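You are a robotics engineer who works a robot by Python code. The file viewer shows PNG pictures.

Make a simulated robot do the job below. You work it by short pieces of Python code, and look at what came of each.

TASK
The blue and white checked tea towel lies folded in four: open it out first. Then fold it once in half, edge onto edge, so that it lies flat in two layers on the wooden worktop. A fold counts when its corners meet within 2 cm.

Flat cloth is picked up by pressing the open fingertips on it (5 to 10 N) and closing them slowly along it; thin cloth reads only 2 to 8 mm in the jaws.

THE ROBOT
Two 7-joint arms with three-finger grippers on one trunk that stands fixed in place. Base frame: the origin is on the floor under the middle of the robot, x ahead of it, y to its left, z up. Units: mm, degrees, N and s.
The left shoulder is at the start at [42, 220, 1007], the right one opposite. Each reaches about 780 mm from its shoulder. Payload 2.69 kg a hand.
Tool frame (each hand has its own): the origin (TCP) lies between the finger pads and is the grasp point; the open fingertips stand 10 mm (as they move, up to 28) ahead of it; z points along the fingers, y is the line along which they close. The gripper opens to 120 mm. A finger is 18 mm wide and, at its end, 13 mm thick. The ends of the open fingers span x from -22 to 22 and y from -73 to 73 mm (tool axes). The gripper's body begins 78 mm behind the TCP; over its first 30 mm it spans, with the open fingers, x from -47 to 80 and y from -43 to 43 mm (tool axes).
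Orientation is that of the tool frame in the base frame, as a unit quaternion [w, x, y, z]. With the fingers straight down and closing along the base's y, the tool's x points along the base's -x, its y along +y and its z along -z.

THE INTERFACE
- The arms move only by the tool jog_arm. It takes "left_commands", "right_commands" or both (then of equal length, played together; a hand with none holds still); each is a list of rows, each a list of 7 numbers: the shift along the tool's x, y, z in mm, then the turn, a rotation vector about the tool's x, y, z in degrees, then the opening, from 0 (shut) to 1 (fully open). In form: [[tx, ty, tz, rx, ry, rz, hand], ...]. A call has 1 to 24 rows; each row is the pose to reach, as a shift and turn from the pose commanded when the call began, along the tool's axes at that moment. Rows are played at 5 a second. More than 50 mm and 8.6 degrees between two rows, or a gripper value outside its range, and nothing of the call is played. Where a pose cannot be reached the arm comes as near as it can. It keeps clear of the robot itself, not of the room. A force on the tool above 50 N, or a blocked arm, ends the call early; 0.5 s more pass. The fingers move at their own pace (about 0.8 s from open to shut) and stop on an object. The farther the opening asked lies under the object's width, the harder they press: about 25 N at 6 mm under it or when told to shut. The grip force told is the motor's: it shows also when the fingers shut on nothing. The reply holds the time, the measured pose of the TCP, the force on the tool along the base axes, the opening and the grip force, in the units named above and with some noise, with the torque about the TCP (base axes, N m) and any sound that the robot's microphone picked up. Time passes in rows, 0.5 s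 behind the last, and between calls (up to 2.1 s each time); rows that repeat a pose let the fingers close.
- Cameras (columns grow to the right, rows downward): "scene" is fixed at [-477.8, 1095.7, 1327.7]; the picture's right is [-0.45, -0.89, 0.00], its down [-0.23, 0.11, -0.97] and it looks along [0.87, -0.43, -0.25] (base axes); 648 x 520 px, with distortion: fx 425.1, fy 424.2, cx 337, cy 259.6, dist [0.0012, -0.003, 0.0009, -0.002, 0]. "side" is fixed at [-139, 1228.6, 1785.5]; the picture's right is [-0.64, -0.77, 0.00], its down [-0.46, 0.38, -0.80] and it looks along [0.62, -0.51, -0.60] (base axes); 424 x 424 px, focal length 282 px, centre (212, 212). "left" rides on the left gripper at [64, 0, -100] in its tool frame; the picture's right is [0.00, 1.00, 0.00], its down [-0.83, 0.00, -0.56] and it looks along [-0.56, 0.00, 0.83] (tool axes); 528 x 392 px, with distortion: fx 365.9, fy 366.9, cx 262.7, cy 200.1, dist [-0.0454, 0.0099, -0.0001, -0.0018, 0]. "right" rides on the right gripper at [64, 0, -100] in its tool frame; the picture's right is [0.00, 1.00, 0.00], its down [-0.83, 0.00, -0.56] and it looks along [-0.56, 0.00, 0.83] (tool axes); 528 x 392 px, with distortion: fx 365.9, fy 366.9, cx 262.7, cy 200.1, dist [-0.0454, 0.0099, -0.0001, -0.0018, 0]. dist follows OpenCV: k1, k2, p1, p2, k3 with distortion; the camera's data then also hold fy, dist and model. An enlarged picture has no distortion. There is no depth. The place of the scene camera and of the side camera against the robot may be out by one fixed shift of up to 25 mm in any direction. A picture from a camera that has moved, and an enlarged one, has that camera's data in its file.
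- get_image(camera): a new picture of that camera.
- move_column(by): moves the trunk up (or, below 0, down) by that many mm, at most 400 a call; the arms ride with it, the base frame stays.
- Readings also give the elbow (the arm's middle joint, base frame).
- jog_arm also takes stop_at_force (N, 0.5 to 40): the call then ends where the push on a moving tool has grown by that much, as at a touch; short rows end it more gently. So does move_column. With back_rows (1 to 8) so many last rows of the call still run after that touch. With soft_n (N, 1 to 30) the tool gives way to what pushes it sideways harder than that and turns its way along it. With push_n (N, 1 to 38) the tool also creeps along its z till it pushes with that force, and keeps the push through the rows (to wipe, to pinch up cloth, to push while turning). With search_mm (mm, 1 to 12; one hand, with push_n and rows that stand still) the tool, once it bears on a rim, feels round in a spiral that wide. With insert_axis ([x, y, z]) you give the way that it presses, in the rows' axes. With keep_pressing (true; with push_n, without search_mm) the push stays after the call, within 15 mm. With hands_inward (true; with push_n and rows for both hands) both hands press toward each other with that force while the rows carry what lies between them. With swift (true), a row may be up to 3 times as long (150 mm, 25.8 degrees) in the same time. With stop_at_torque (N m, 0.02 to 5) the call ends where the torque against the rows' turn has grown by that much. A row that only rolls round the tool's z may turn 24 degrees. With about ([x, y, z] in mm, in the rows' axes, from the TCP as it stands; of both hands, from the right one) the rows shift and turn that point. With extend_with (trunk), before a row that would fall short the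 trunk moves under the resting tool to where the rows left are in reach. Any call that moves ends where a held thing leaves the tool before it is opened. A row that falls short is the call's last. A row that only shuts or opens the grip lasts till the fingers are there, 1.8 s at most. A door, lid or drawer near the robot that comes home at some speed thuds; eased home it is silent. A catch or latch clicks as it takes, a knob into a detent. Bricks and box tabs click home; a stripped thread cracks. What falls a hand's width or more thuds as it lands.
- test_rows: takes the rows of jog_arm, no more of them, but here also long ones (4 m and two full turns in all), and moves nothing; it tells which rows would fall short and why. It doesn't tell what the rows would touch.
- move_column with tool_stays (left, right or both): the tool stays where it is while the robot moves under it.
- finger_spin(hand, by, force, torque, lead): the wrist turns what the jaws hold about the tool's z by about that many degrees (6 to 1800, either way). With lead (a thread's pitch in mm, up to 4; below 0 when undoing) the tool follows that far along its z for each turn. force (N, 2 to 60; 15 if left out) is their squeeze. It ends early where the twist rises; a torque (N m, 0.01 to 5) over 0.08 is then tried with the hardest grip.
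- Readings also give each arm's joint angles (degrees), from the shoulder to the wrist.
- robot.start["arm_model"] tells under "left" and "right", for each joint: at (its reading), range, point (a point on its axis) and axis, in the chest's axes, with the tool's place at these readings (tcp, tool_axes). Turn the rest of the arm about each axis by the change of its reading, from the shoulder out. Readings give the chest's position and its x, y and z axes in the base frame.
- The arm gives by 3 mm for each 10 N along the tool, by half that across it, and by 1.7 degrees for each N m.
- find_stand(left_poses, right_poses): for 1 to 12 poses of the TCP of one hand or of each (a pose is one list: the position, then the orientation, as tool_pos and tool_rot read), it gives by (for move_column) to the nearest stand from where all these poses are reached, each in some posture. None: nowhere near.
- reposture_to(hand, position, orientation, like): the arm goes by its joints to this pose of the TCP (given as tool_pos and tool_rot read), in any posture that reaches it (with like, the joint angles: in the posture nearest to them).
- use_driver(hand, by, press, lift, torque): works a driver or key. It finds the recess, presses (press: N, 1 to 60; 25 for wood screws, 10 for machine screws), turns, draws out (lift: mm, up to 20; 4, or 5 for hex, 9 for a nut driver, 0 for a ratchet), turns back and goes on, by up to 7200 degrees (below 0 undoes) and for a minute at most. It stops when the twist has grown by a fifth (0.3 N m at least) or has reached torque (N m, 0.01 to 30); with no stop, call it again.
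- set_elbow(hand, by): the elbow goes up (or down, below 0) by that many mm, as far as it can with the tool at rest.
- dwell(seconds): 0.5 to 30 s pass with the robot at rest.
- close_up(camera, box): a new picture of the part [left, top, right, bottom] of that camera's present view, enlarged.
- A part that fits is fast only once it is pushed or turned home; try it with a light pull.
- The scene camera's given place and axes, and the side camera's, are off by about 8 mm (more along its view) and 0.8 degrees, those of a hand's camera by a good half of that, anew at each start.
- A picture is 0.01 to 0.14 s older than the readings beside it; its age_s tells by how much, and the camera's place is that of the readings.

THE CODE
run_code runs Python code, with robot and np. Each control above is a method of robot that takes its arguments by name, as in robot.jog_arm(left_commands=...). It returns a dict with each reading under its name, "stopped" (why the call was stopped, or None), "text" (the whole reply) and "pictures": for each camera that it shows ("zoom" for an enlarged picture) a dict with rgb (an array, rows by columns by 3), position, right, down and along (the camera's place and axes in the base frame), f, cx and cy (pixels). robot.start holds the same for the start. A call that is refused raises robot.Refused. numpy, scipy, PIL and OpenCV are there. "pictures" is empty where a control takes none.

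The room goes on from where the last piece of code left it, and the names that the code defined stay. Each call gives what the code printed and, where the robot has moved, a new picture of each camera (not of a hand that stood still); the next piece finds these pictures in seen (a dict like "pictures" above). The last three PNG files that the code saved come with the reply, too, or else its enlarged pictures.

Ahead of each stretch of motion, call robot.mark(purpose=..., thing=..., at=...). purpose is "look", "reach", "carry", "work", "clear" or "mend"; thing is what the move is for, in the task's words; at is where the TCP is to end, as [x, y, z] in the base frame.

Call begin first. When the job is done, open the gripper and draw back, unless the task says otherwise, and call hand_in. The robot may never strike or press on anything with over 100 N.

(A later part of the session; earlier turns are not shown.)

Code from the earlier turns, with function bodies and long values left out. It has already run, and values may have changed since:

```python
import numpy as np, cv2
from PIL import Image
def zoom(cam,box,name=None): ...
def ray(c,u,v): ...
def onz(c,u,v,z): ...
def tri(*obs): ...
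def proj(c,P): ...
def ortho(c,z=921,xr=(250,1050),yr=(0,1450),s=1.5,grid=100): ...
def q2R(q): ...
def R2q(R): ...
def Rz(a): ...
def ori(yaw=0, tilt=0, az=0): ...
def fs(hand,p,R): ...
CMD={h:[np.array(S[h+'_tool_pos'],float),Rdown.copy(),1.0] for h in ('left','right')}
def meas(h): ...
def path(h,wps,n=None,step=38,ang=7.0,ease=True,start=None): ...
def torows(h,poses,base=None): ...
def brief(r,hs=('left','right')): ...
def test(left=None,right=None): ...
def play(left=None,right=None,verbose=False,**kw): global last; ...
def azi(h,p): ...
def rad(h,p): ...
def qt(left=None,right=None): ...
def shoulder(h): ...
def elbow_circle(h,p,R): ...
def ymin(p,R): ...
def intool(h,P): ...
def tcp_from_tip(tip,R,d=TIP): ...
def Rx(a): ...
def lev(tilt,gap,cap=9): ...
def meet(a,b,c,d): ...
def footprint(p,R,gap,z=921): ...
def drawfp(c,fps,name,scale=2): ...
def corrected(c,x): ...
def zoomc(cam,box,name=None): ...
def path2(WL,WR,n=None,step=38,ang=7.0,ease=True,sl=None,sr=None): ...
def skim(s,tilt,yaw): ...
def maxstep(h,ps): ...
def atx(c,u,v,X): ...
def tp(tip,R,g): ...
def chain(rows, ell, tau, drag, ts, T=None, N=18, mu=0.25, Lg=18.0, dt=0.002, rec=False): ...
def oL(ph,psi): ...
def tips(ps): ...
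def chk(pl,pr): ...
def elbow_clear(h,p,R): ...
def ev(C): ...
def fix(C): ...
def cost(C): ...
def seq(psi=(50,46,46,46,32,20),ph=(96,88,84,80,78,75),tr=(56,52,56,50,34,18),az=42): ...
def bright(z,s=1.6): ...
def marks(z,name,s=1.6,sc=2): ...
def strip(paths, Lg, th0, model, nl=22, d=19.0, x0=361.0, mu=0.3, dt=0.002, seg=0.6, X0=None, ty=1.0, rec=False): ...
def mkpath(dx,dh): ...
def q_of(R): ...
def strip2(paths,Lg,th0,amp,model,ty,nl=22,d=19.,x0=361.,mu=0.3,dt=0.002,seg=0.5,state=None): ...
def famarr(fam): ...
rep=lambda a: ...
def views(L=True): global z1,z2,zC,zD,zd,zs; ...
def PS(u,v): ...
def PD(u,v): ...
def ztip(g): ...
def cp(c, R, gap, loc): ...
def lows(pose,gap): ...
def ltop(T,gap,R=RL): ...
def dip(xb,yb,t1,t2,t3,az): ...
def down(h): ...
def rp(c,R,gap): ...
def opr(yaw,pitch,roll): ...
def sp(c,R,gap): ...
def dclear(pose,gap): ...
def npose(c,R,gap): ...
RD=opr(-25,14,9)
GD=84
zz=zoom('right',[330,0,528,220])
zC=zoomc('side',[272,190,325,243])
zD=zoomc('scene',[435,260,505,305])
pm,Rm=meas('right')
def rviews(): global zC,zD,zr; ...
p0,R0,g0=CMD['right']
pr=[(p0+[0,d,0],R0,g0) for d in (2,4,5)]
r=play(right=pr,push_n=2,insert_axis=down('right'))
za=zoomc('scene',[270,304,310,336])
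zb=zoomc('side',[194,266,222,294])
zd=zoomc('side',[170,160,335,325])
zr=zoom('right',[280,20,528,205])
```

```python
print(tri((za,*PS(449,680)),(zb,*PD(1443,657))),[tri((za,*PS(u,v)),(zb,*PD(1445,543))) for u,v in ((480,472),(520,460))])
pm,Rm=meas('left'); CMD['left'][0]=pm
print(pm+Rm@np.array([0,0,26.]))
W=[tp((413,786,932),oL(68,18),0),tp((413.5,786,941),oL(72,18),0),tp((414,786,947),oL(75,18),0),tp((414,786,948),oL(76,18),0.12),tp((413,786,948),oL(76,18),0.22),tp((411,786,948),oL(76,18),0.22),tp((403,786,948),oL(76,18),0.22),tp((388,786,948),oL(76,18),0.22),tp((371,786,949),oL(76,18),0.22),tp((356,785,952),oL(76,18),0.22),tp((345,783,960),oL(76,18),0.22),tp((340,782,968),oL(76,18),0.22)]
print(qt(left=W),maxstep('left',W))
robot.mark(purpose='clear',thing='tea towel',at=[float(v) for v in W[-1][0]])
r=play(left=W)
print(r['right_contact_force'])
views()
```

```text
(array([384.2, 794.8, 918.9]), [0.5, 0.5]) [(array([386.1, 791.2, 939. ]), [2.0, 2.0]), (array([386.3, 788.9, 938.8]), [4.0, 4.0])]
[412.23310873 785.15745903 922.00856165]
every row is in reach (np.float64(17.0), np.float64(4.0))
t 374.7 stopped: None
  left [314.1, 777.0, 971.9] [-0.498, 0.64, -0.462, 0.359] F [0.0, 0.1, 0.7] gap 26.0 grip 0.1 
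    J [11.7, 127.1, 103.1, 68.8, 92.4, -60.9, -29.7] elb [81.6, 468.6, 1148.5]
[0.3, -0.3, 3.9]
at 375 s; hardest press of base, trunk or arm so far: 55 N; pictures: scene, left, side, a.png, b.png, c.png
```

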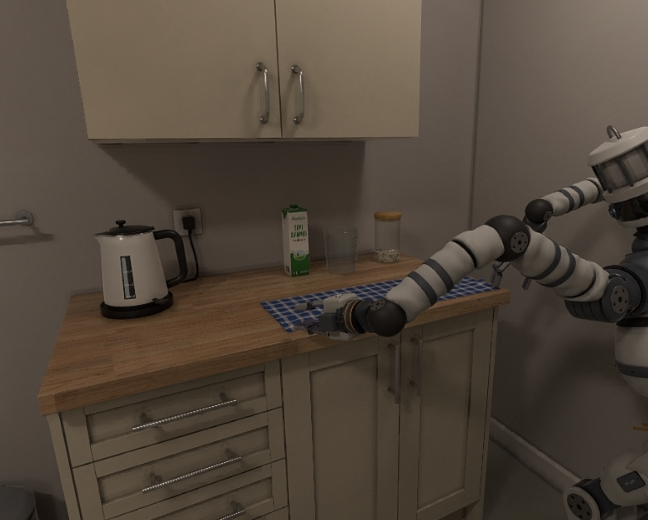

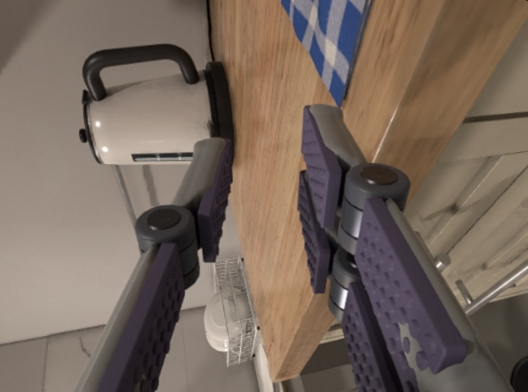

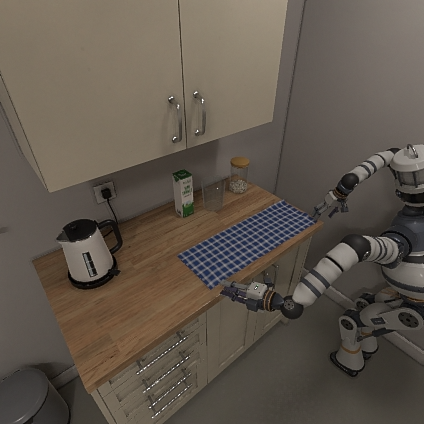

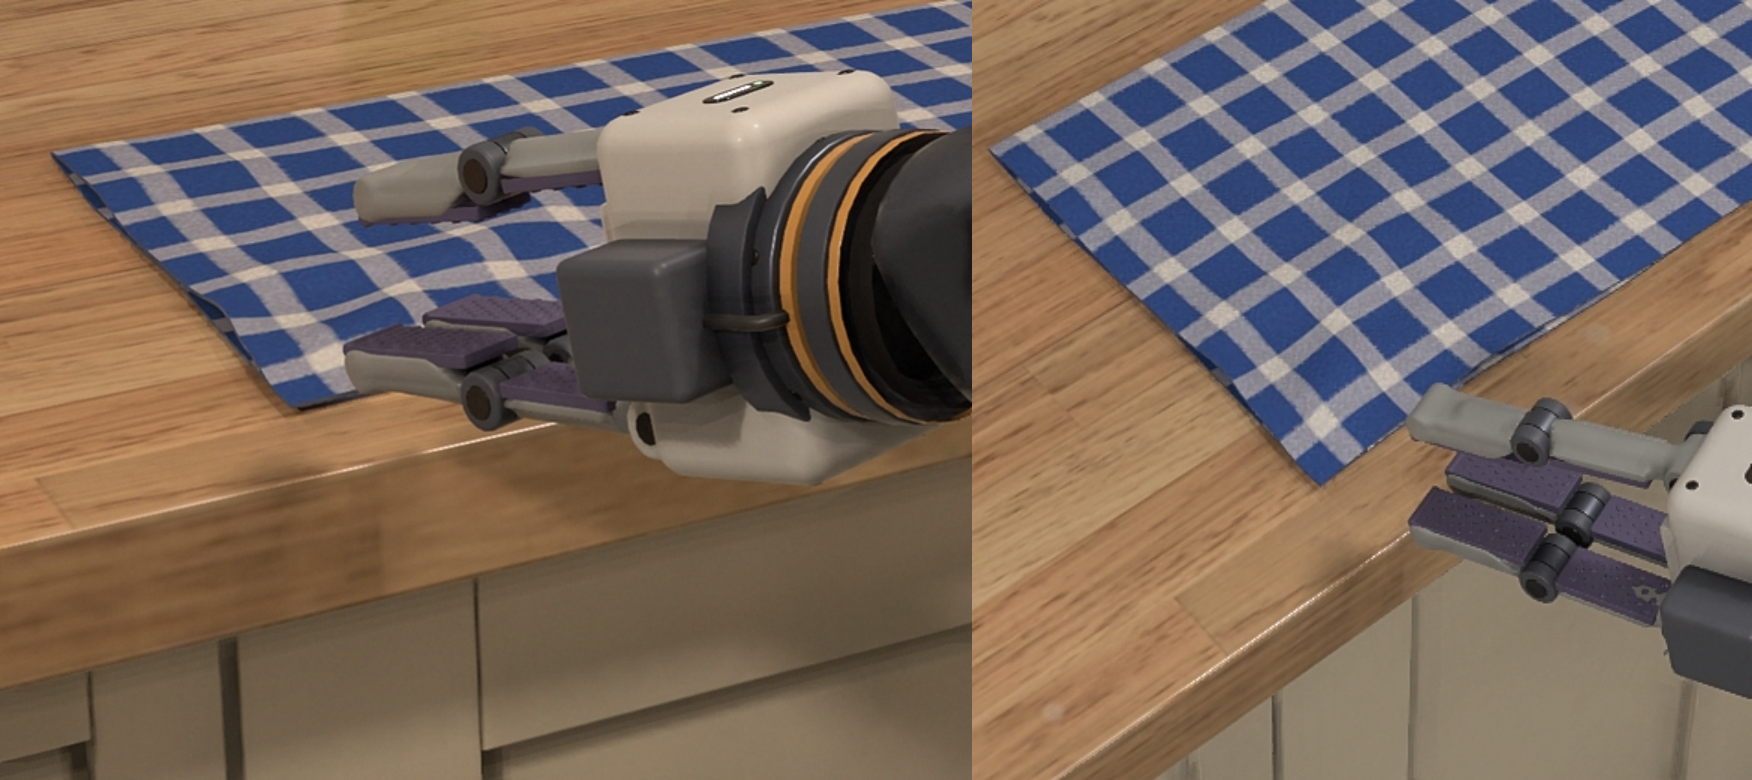

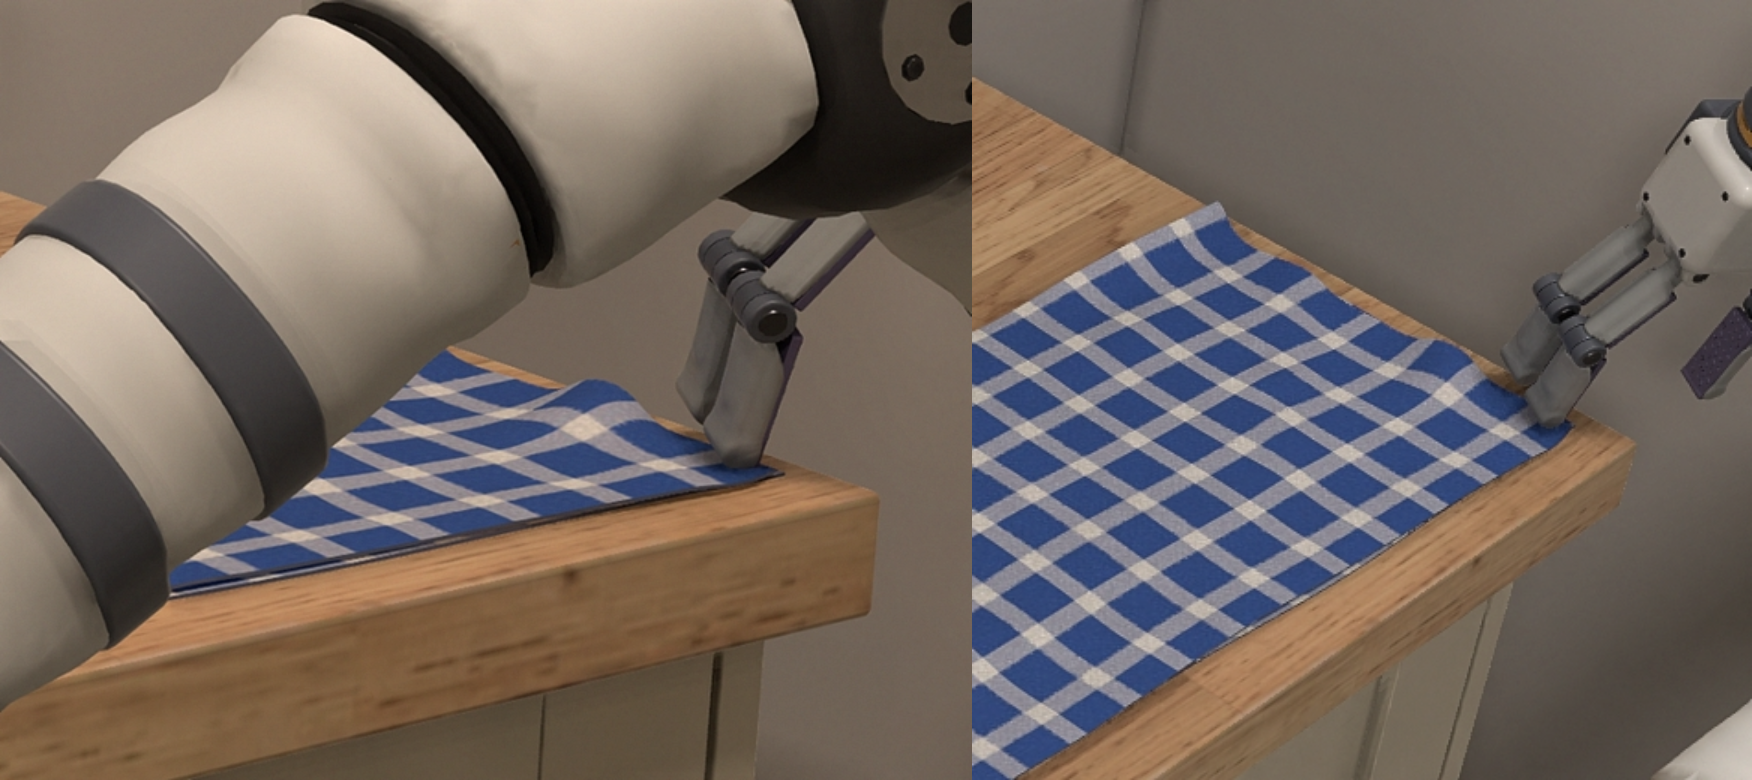

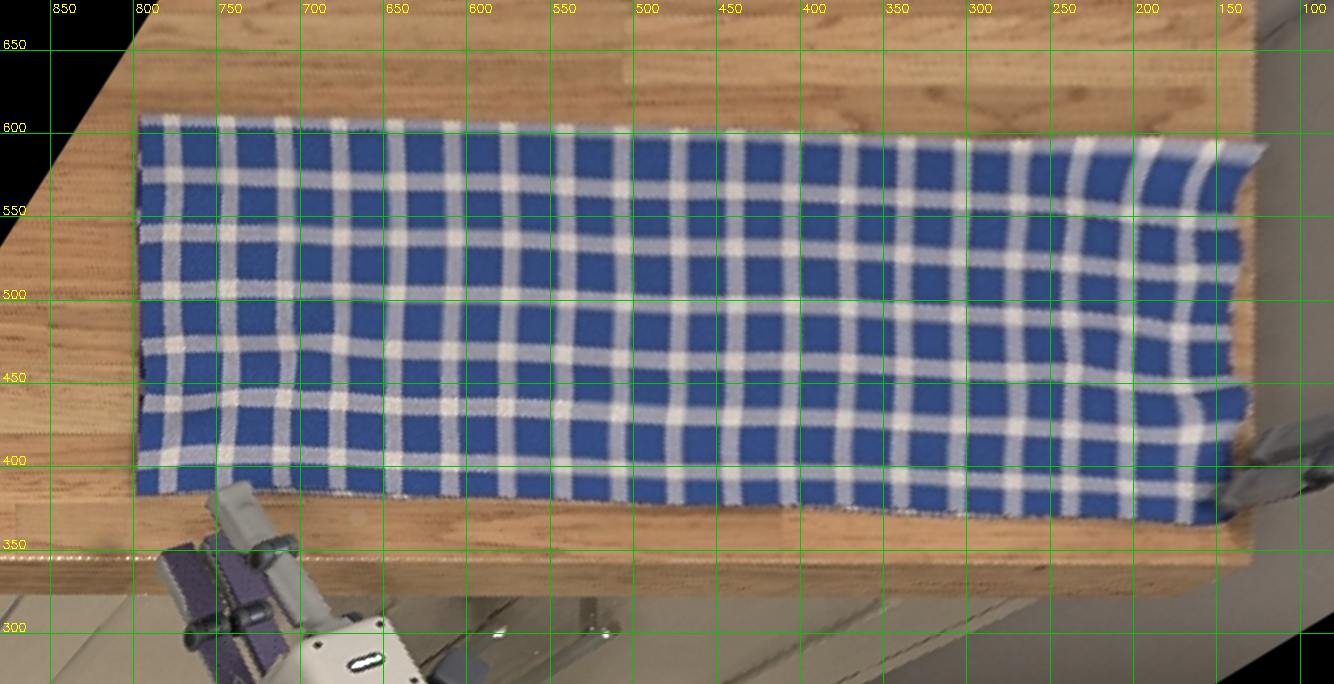

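```python
p0,R0,g0=CMD['right']
W=[(p0+[0,0,3],R0,g0),(p0+[0,0,6],R0,g0),(p0+[0,0,8],R0,g0)]
robot.mark(purpose='clear',thing='tea towel',at=[float(v) for v in W[-1][0]])
r=play(right=W)
pm,Rm=meas('right'); print(lows((pm,Rm,0),84.2))
rviews()
```

```text
t 375.6 stopped: None
  right [372.0, 97.7, 938.6] [0.134, 0.215, 0.966, 0.051] F [-1.1, 0.1, 0.2] gap 83.9 grip 0.1 
    J [157.3, -4.1, 75.1, 90.6, -61.4, -72.3, 112.4] elb [259.7, -171.1, 1194.9]
{'near': [[391, 138, 925], [396, 150, 927], [375, 146, 921], [380, 158, 923]], 'far': [[414, 127, 932], [419, 139, 934], [398, 135, 927], [403, 147, 929]], 'single': [[363, 45, 913], [368, 57, 915], [348, 53, 909], [353, 64, 911]]}
at 376 s; hardest press of base, trunk or arm so far: 55 N; pictures: scene, right, side, a.png, b.png, c.png
```

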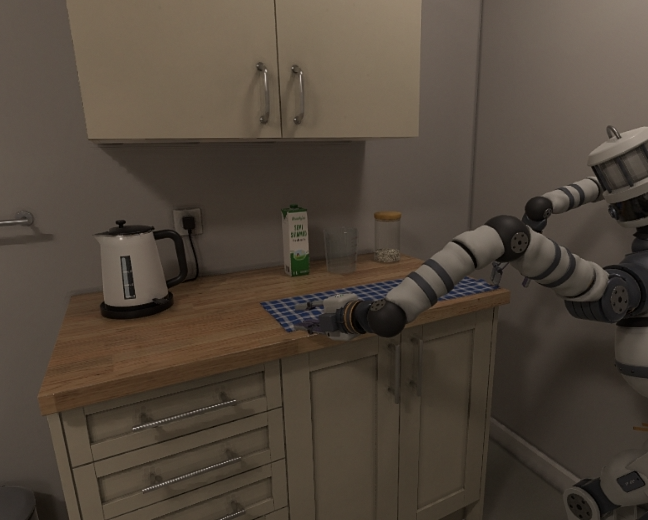

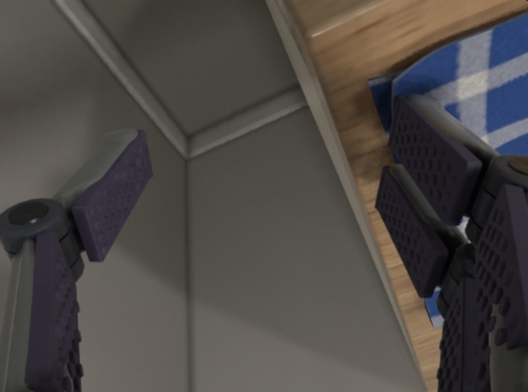

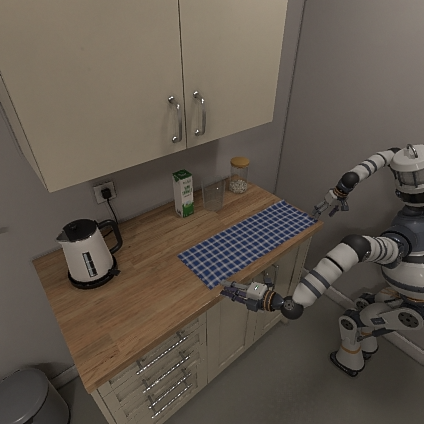

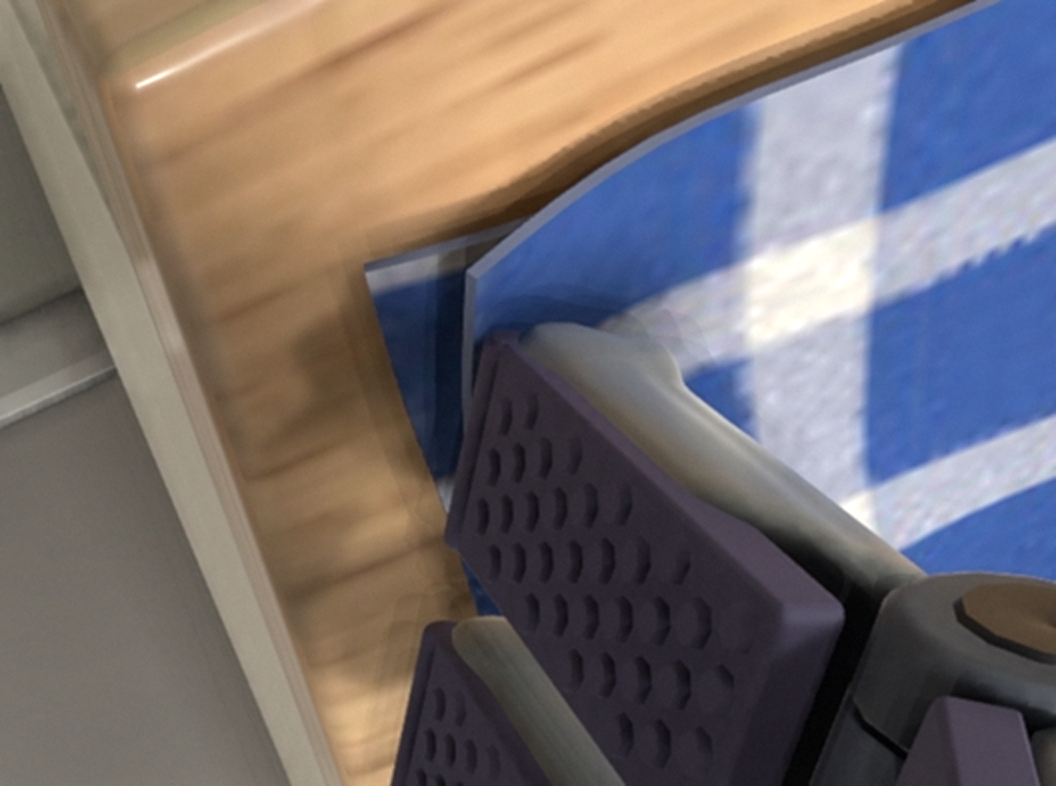

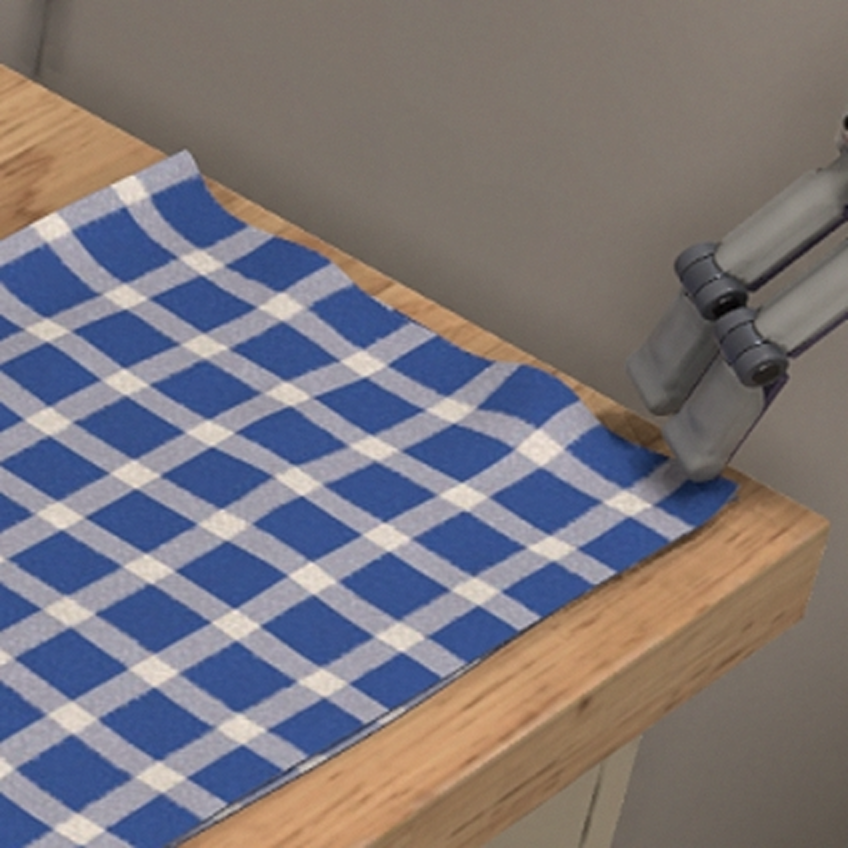

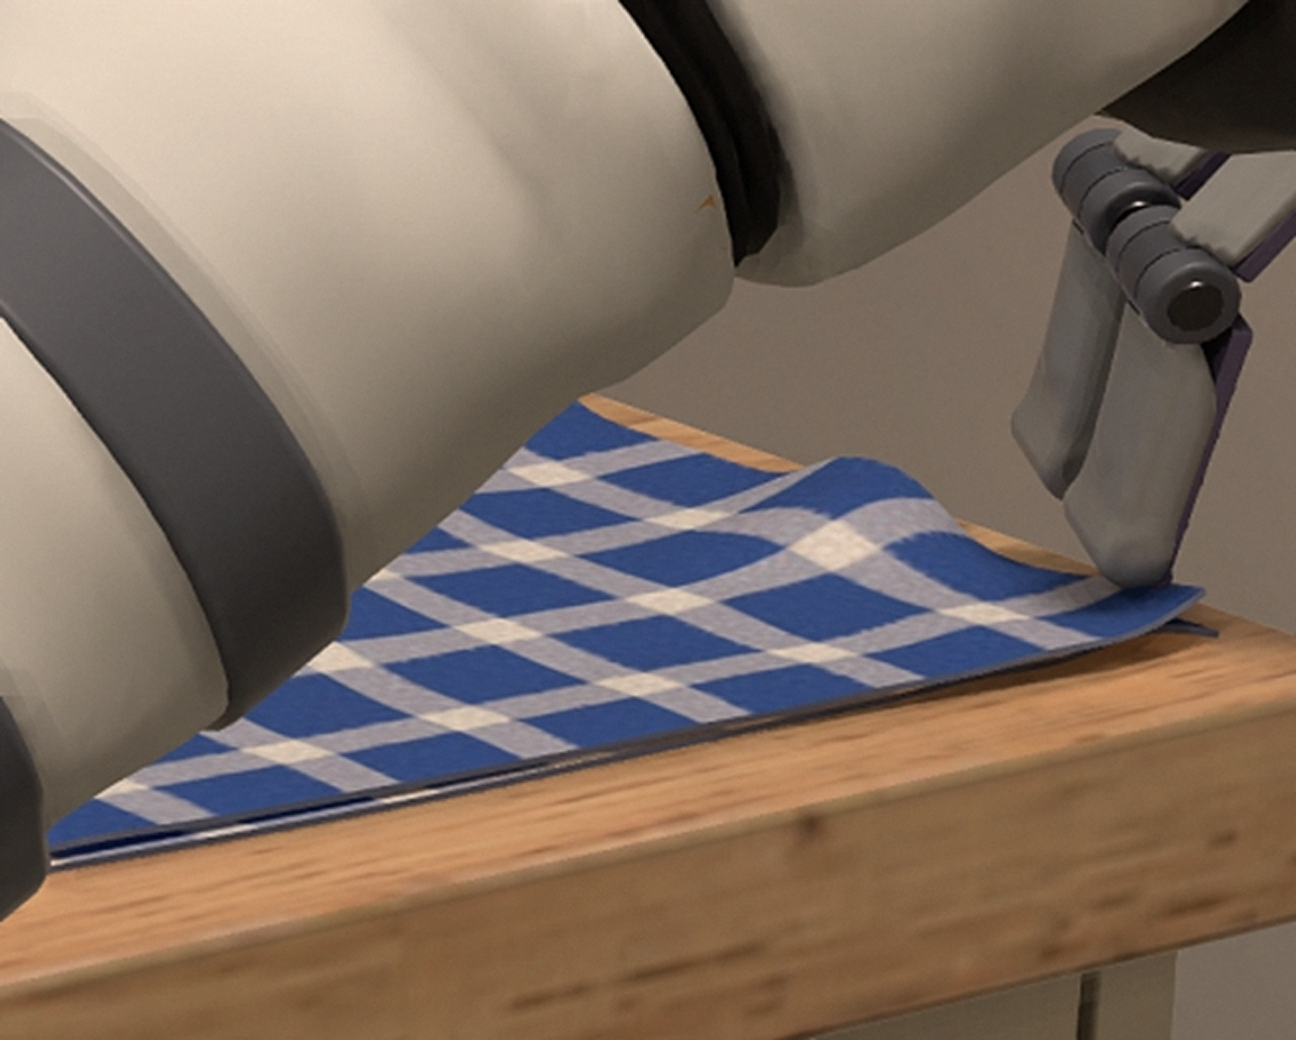

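```python
zF=zoom('right',[400,270,480,350]); Image.fromarray(cv2.resize(bright(zF,1.5),None,fx=1.5,fy=1.5,interpolation=cv2.INTER_CUBIC)).save('a.png')
RE=opr(-10,12,7)
W=[npose((378,146,936),RD,GD),npose((410,140,952),RD,GD),npose((480,135,958),opr(-15,13,8),GD),npose((520,138,954),RE,GD)]
pr=path('right',W,n=8)
print(qt(right=pr+[npose((560,152,935),RE,GD),npose((580,152,915),RE,GD)]),round(min(ymin(p,R) for p,R,g in pr)),maxstep('right',pr))
robot.mark(purpose='reach',thing='tea towel',at=[float(v) for v in pr[-1][0]])
r=play(right=pr)
pm,Rm=meas('right'); print(lows((pm,Rm,0),84.2))
zr=zoom('right',[264,0,528,280]); Image.fromarray(cv2.resize(bright(zr,1.5),None,fx=2,fy=2,interpolation=cv2.INTER_CUBIC)).save('a.png')
zC=zoomc('side',[272,190,325,243]); Image.fromarray(cv2.resize(bright(zC,1.5),None,fx=2,fy=2,interpolation=cv2.INTER_CUBIC)).save('b.png')
zD=zoomc('scene',[460,268,505,304]); Image.fromarray(cv2.resize(bright(zD,1.7),None,fx=1.5,fy=1.5,interpolation=cv2.INTER_CUBIC)).save('c.png')
```

```text
right hand would fall short: row 9, 10 (row 9: the arm would meet the robot's body; short by 45.0 mm and 0.0 degrees; no clear posture reaches the last pose from here; it does with the tool turned by [17.0, -25.0, 2.0] degrees about the base axes; with extend_with the robot looks for a place from which the rows are in reach) -180 (np.float64(30.3), np.float64(3.6))
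t 377.6 stopped: None
  right [529.3, 91.2, 971.1] [0.104, 0.084, 0.99, 0.054] F [0.1, -0.5, -1.1] gap 83.9 grip 0.0 
    J [140.6, -19.3, 72.9, 26.9, -60.4, -89.4, 55.2] elb [284.3, -99.6, 1114.0]
{'near': [[536, 135, 956], [538, 148, 958], [519, 138, 953], [521, 151, 955]], 'far': [[561, 130, 962], [563, 143, 963], [544, 134, 958], [546, 146, 960]], 'single': [[534, 37, 947], [536, 50, 949], [516, 41, 943], [518, 53, 945]]}
at 378 s; hardest press of base, trunk or arm so far: 55 N; pictures: scene, right, side, a.png, b.png, c.png
```

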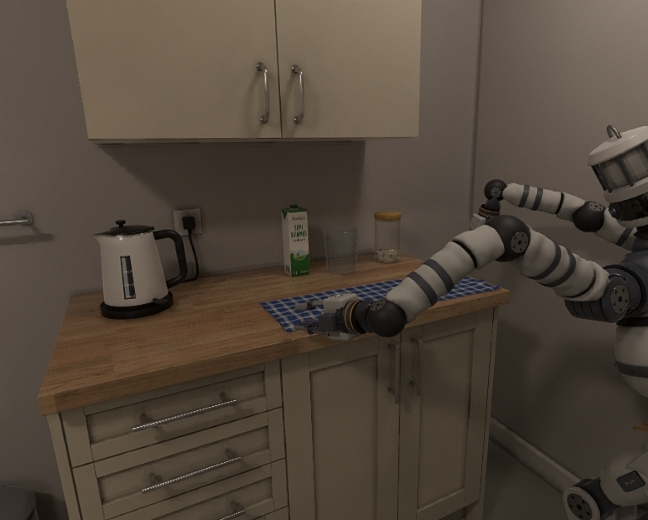

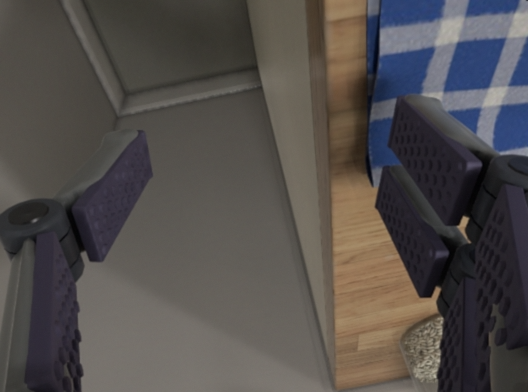

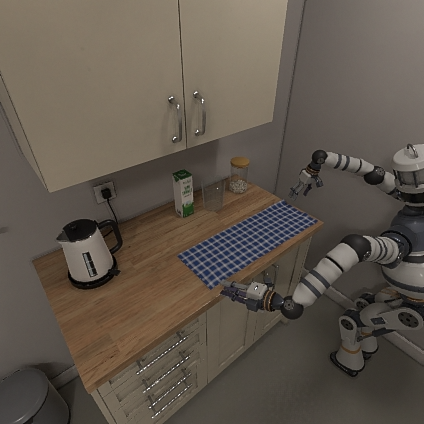

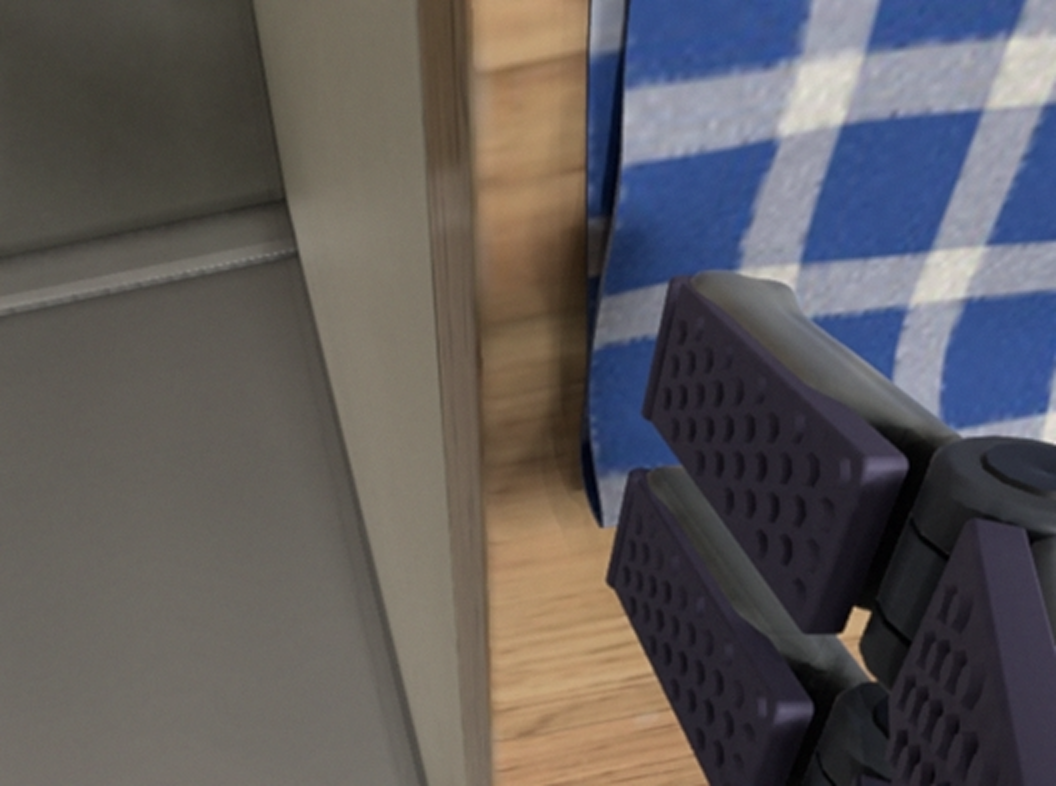

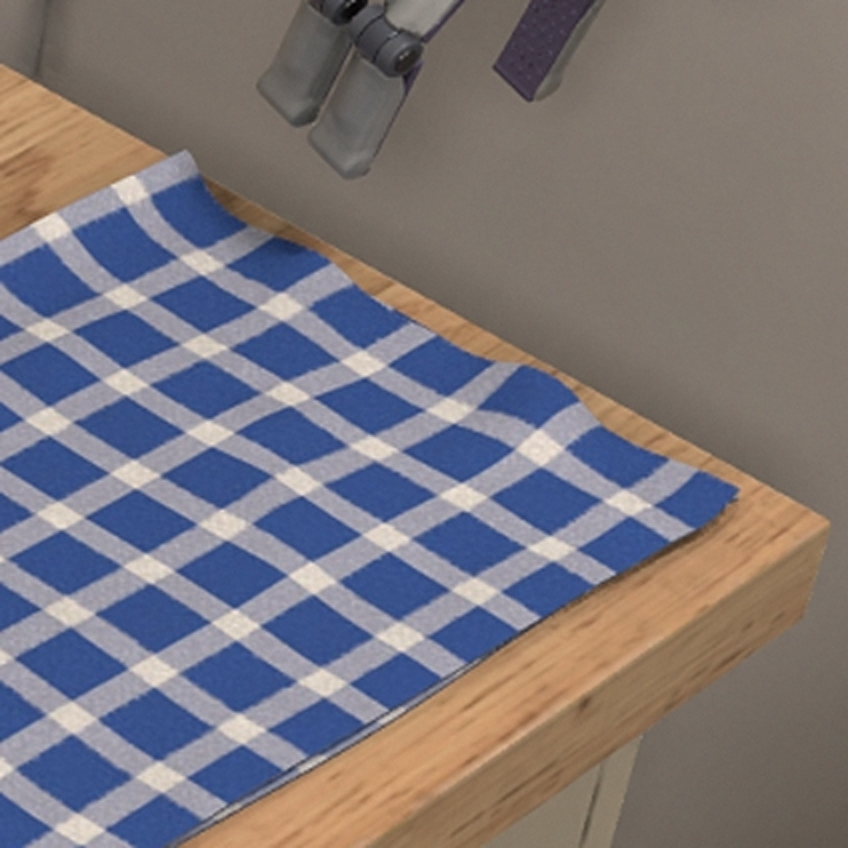

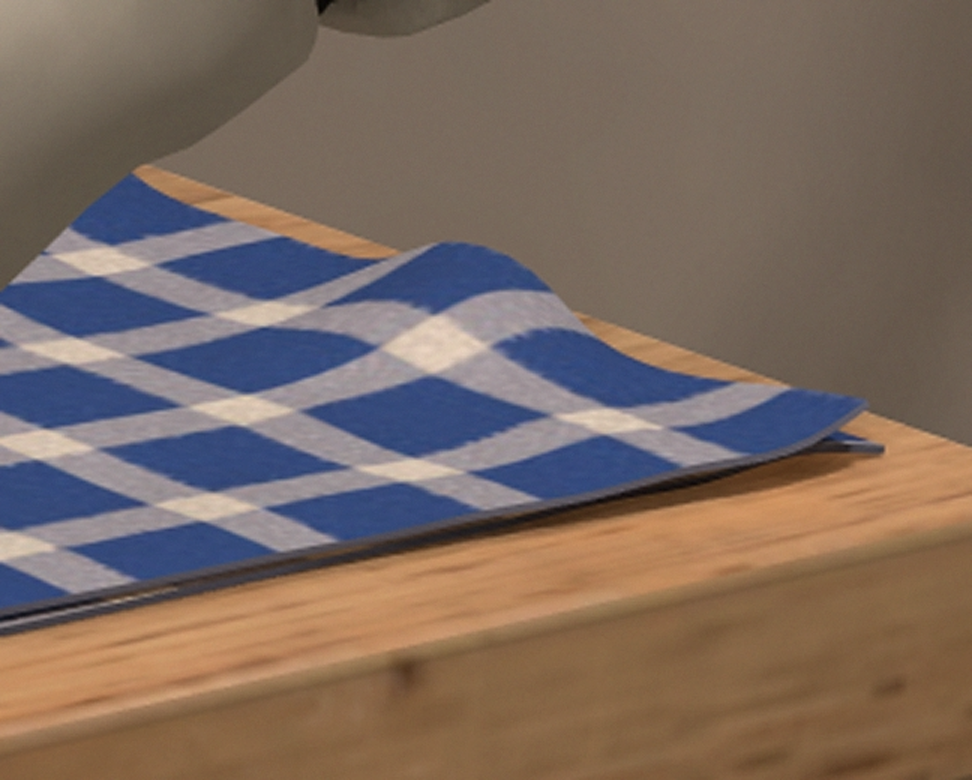

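```python
import copy
zCr=copy.deepcopy(zC); zCr['position']=list(np.array(zC['position'])+np.array([3,0,-9.]))
print('fold corner',tri((zr,603/2,526/2),(zCr,188/2,149/2)))
print('stripe1 x cross1',tri((zr,770/2,278/2),(zCr,202/2,262/2)))
print('edge stripe2',tri((zr,620/2,165/2),(zCr,327/2,260/2)))
print('top corner',tri((zD,866/1.5,401/1.5),(zC,739/2,486/2)),'low',tri((zD,884/1.5,448/1.5),(zC,738/2,498/2)))
print('hump',tri((zD,556/1.5,294/1.5),(zC,580/2,400/2)),tri((zD,440/1.5,242/1.5),(zC,520/2,362/2)))
for yaw,pitch,roll in [(-10,22,10),(-10,30,12),(0,25,10),(0,30,14),(0,35,12),(10,30,10),(-20,25,16),(-20,32,18),(0,40,14)]:
    R=opr(yaw,pitch,roll)
    ps=[npose((545,150,945),R,GD),npose((565,150,928),R,GD),npose((582,150,915),R,GD)]
    t=qt(right=ps); print(yaw,pitch,roll,'OK' if 'every' in t else t[28:130],round(min(ymin(p,R) for p,R,g in ps)),lows(ps[-1],GD)['single'][3])
```

```text
fold corner (array([578.8, 144.1, 931.8]), [0.0, 0.0])
stripe1 x cross1 (array([545.1, 174.6, 917.7]), [1.0, 1.0])
edge stripe2 (array([518.1, 146.5, 921. ]), [0.5, 0.5])
top corner (array([363.1, 147.4, 930.8]), [0.3, 0.3]) low (array([364.7, 141.9, 922.6]), [0.0, 0.0])
hump (array([419.2, 147.2, 930.5]), [0.0, 0.0]) (array([441.8, 146.8, 932. ]), [0.1, 0.1])
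-10 22 10  row 3 (row 3: the arm would meet the robot's body; short by 13.0 mm and 0.0 degrees; no clear posture -128 [581, 66, 905]
-10 30 12 OK -158 [582, 66, 904]
0 25 10 OK -145 [596, 67, 906]
0 30 14 OK -179 [598, 68, 902]
0 35 12 OK -182 [597, 67, 905]
10 30 10 OK -169 [610, 70, 907]
-20 25 16 OK -158 [569, 68, 898]
-20 32 18 OK -171 [571, 68, 897]
0 40 14 OK -198 [598, 67, 904]
at 378 s; hardest press of base, trunk or arm so far: 55 N; pictures: scene, side
```

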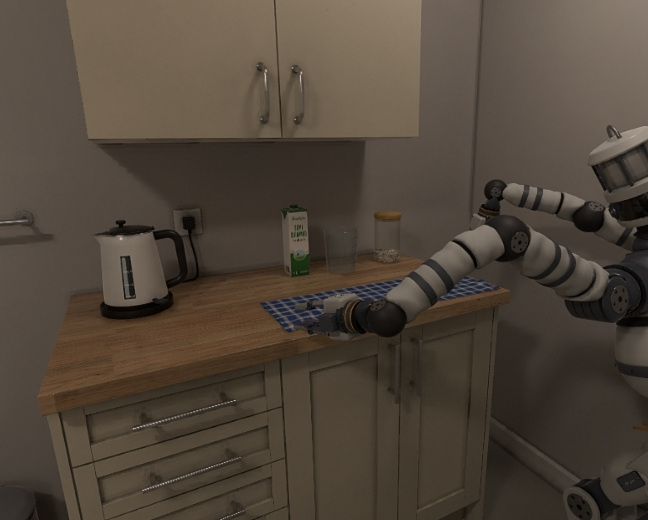

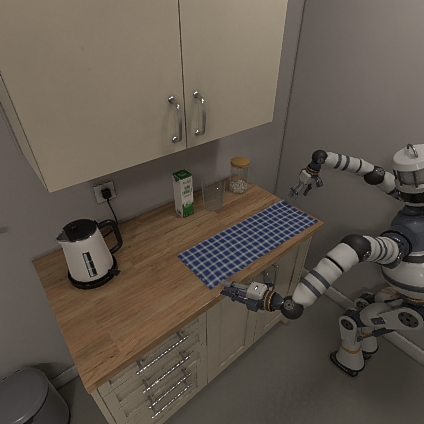

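```python
RF=opr(-2,27,11)
W=[npose((548,146,948),opr(-5,22,10),GD),npose((565,149,932),RF,GD),npose((572,149,922),RF,GD),npose((577,148,917),RF,GD)]
pr=path('right',W,n=9)
print(qt(right=pr+[npose((580,148,912),RF,GD)]),round(min(ymin(p,R) for p,R,g in pr)),maxstep('right',pr))
robot.mark(purpose='work',thing='tea towel',at=[float(v) for v in pr[-1][0]])
r=play(right=pr)
if not r['stopped']:
    p0,R0,g0=CMD['right']
    r=play(right=[(p0+[1,0,0],R0,g0),(p0+[2.5,-0.5,0],R0,g0),(p0+[4,-1,0],R0,g0),(p0+[4,-1,0],R0,g0),(p0+[4,-1,0],R0,g0)],push_n=3,insert_axis=down('right'))
pm,Rm=meas('right'); print(lows((pm,Rm,0),84.2))
def rv2():
    global zr,zC,zD
    zr=zoom('right',[264,0,528,200]); Image.fromarray(cv2.resize(bright(zr,1.5),None,fx=2,fy=2,interpolation=cv2.INTER_CUBIC)).save('a.png')
    zC=zoomc('side',[272,190,325,243]); Image.fromarray(cv2.resize(bright(zC,1.5),None,fx=2,fy=2,interpolation=cv2.INTER_CUBIC)).save('b.png')
    zD=zoomc('scene',[460,268,505,304]); Image.fromarray(cv2.resize(bright(zD,1.7),None,fx=1.5,fy=1.5,interpolation=cv2.INTER_CUBIC)).save('c.png')
rv2()
```

```text
every row is in reach -142 (np.float64(14.9), np.float64(3.0))
t 379.9 stopped: None
  right [588.7, 102.1, 934.9] [0.233, 0.019, 0.968, 0.092] F [-1.0, 0.4, 0.3] gap 83.9 grip 0.1 
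    J [138.1, -12.6, 69.6, 42.9, -71.0, -66.7, 56.8] elb [304.5, -131.6, 1101.5]
t 381.3 stopped: None
  right [591.2, 101.6, 931.7] [0.234, 0.019, 0.967, 0.096] F [-0.2, 0.1, 3.3] gap 84.6 grip 0.9 
    J [137.4, -12.7, 69.6, 41.7, -70.8, -66.3, 55.9] elb [302.6, -130.3, 1102.0]
{'near': [[596, 147, 921], [596, 159, 924], [580, 148, 913], [580, 161, 915]], 'far': [[619, 145, 933], [619, 157, 935], [603, 146, 925], [603, 159, 927]], 'single': [[609, 50, 908], [609, 63, 910], [593, 52, 900], [592, 65, 902]]}
at 381 s; hardest press of base, trunk or arm so far: 55 N; pictures: scene, right, side, a.png, b.png, c.png
```

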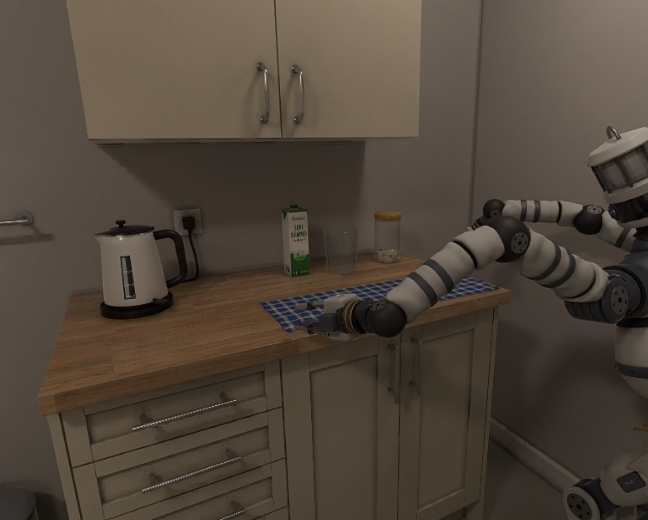

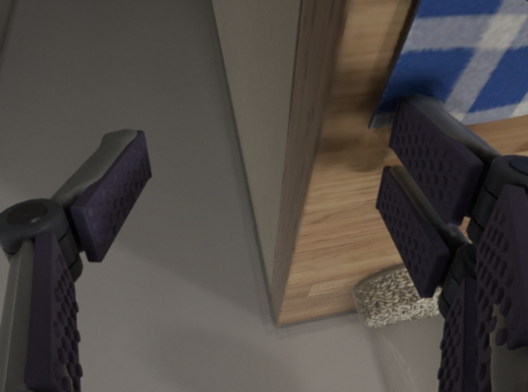

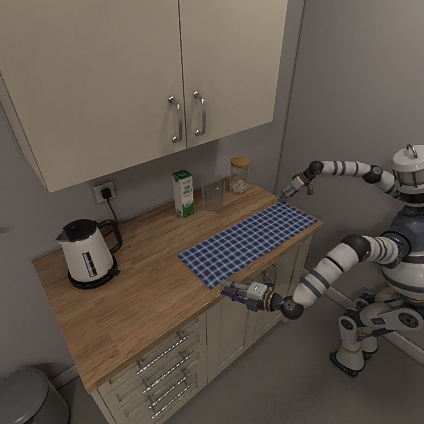

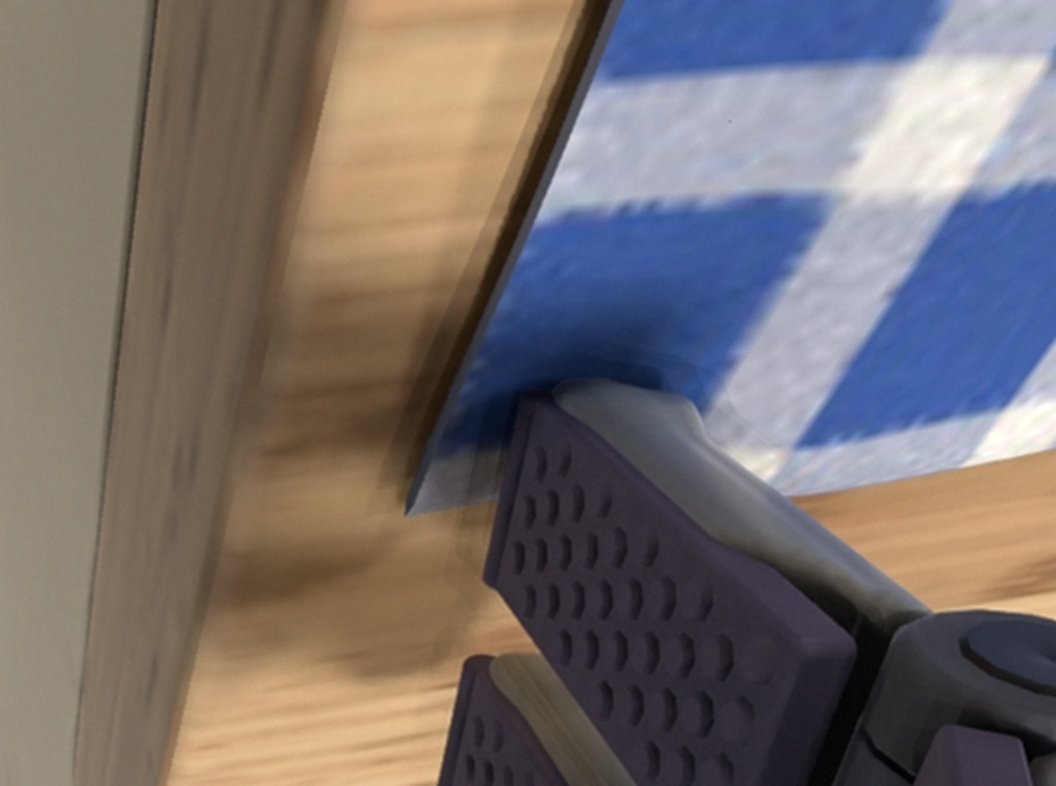

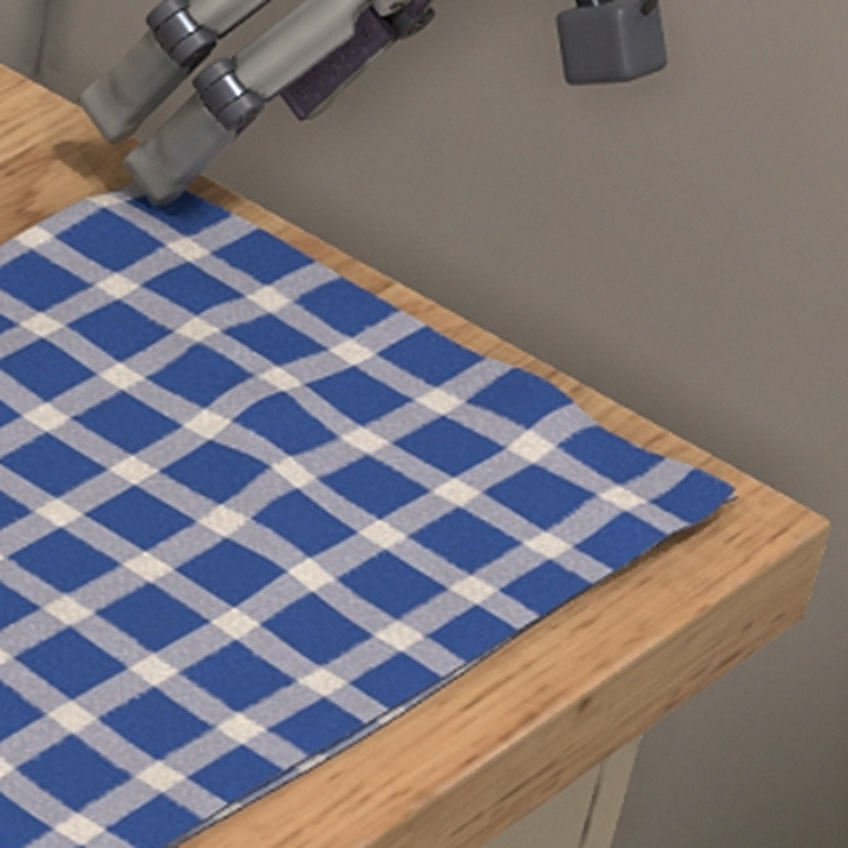

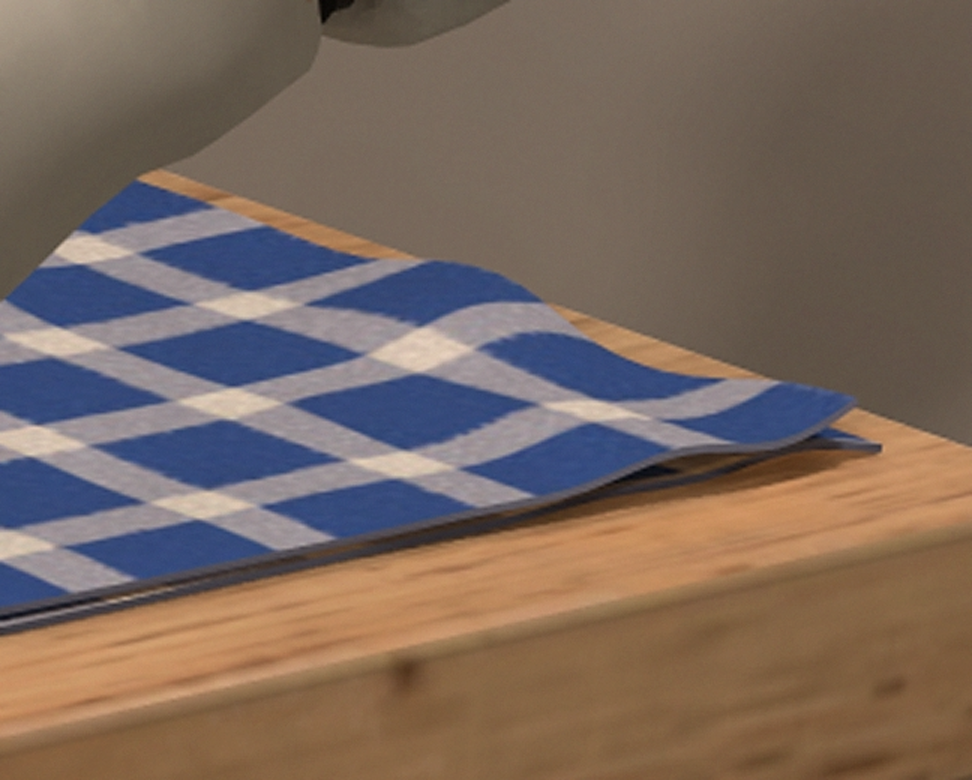

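```python
p0,R0,g0=CMD['right']
W=[(p0+[0,0,4],R0,g0),(p0+[-3,-2,14],R0,g0),(p0+[-14,-8,30],R0,g0),(p0+[-30,-14,44],R0,g0),(p0+[-38,-17,50],R0,g0)]
print(qt(right=W),round(min(ymin(p,R) for p,R,g in W)))
robot.mark(purpose='clear',thing='tea towel',at=[float(v) for v in W[-1][0]])
r=play(right=W)
rv2()
zd=zoomc('side',[170,160,335,325]); Image.fromarray(ortho(zd,z=922,xr=(270,680),yr=(80,880),s=0.6,grid=50)).save('c.png')
```

```text
every row is in reach -173
t 382.8 stopped: None
  right [554.2, 86.0, 981.0] [0.235, 0.019, 0.967, 0.093] F [-0.5, 0.0, -0.3] gap 84.1 grip 0.0 
    J [147.2, -5.6, 70.4, 57.0, -68.3, -68.3, 62.7] elb [288.4, -166.5, 1150.0]
at 383 s; hardest press of base, trunk or arm so far: 55 N; pictures: scene, right, side, a.png, b.png, c.png
```

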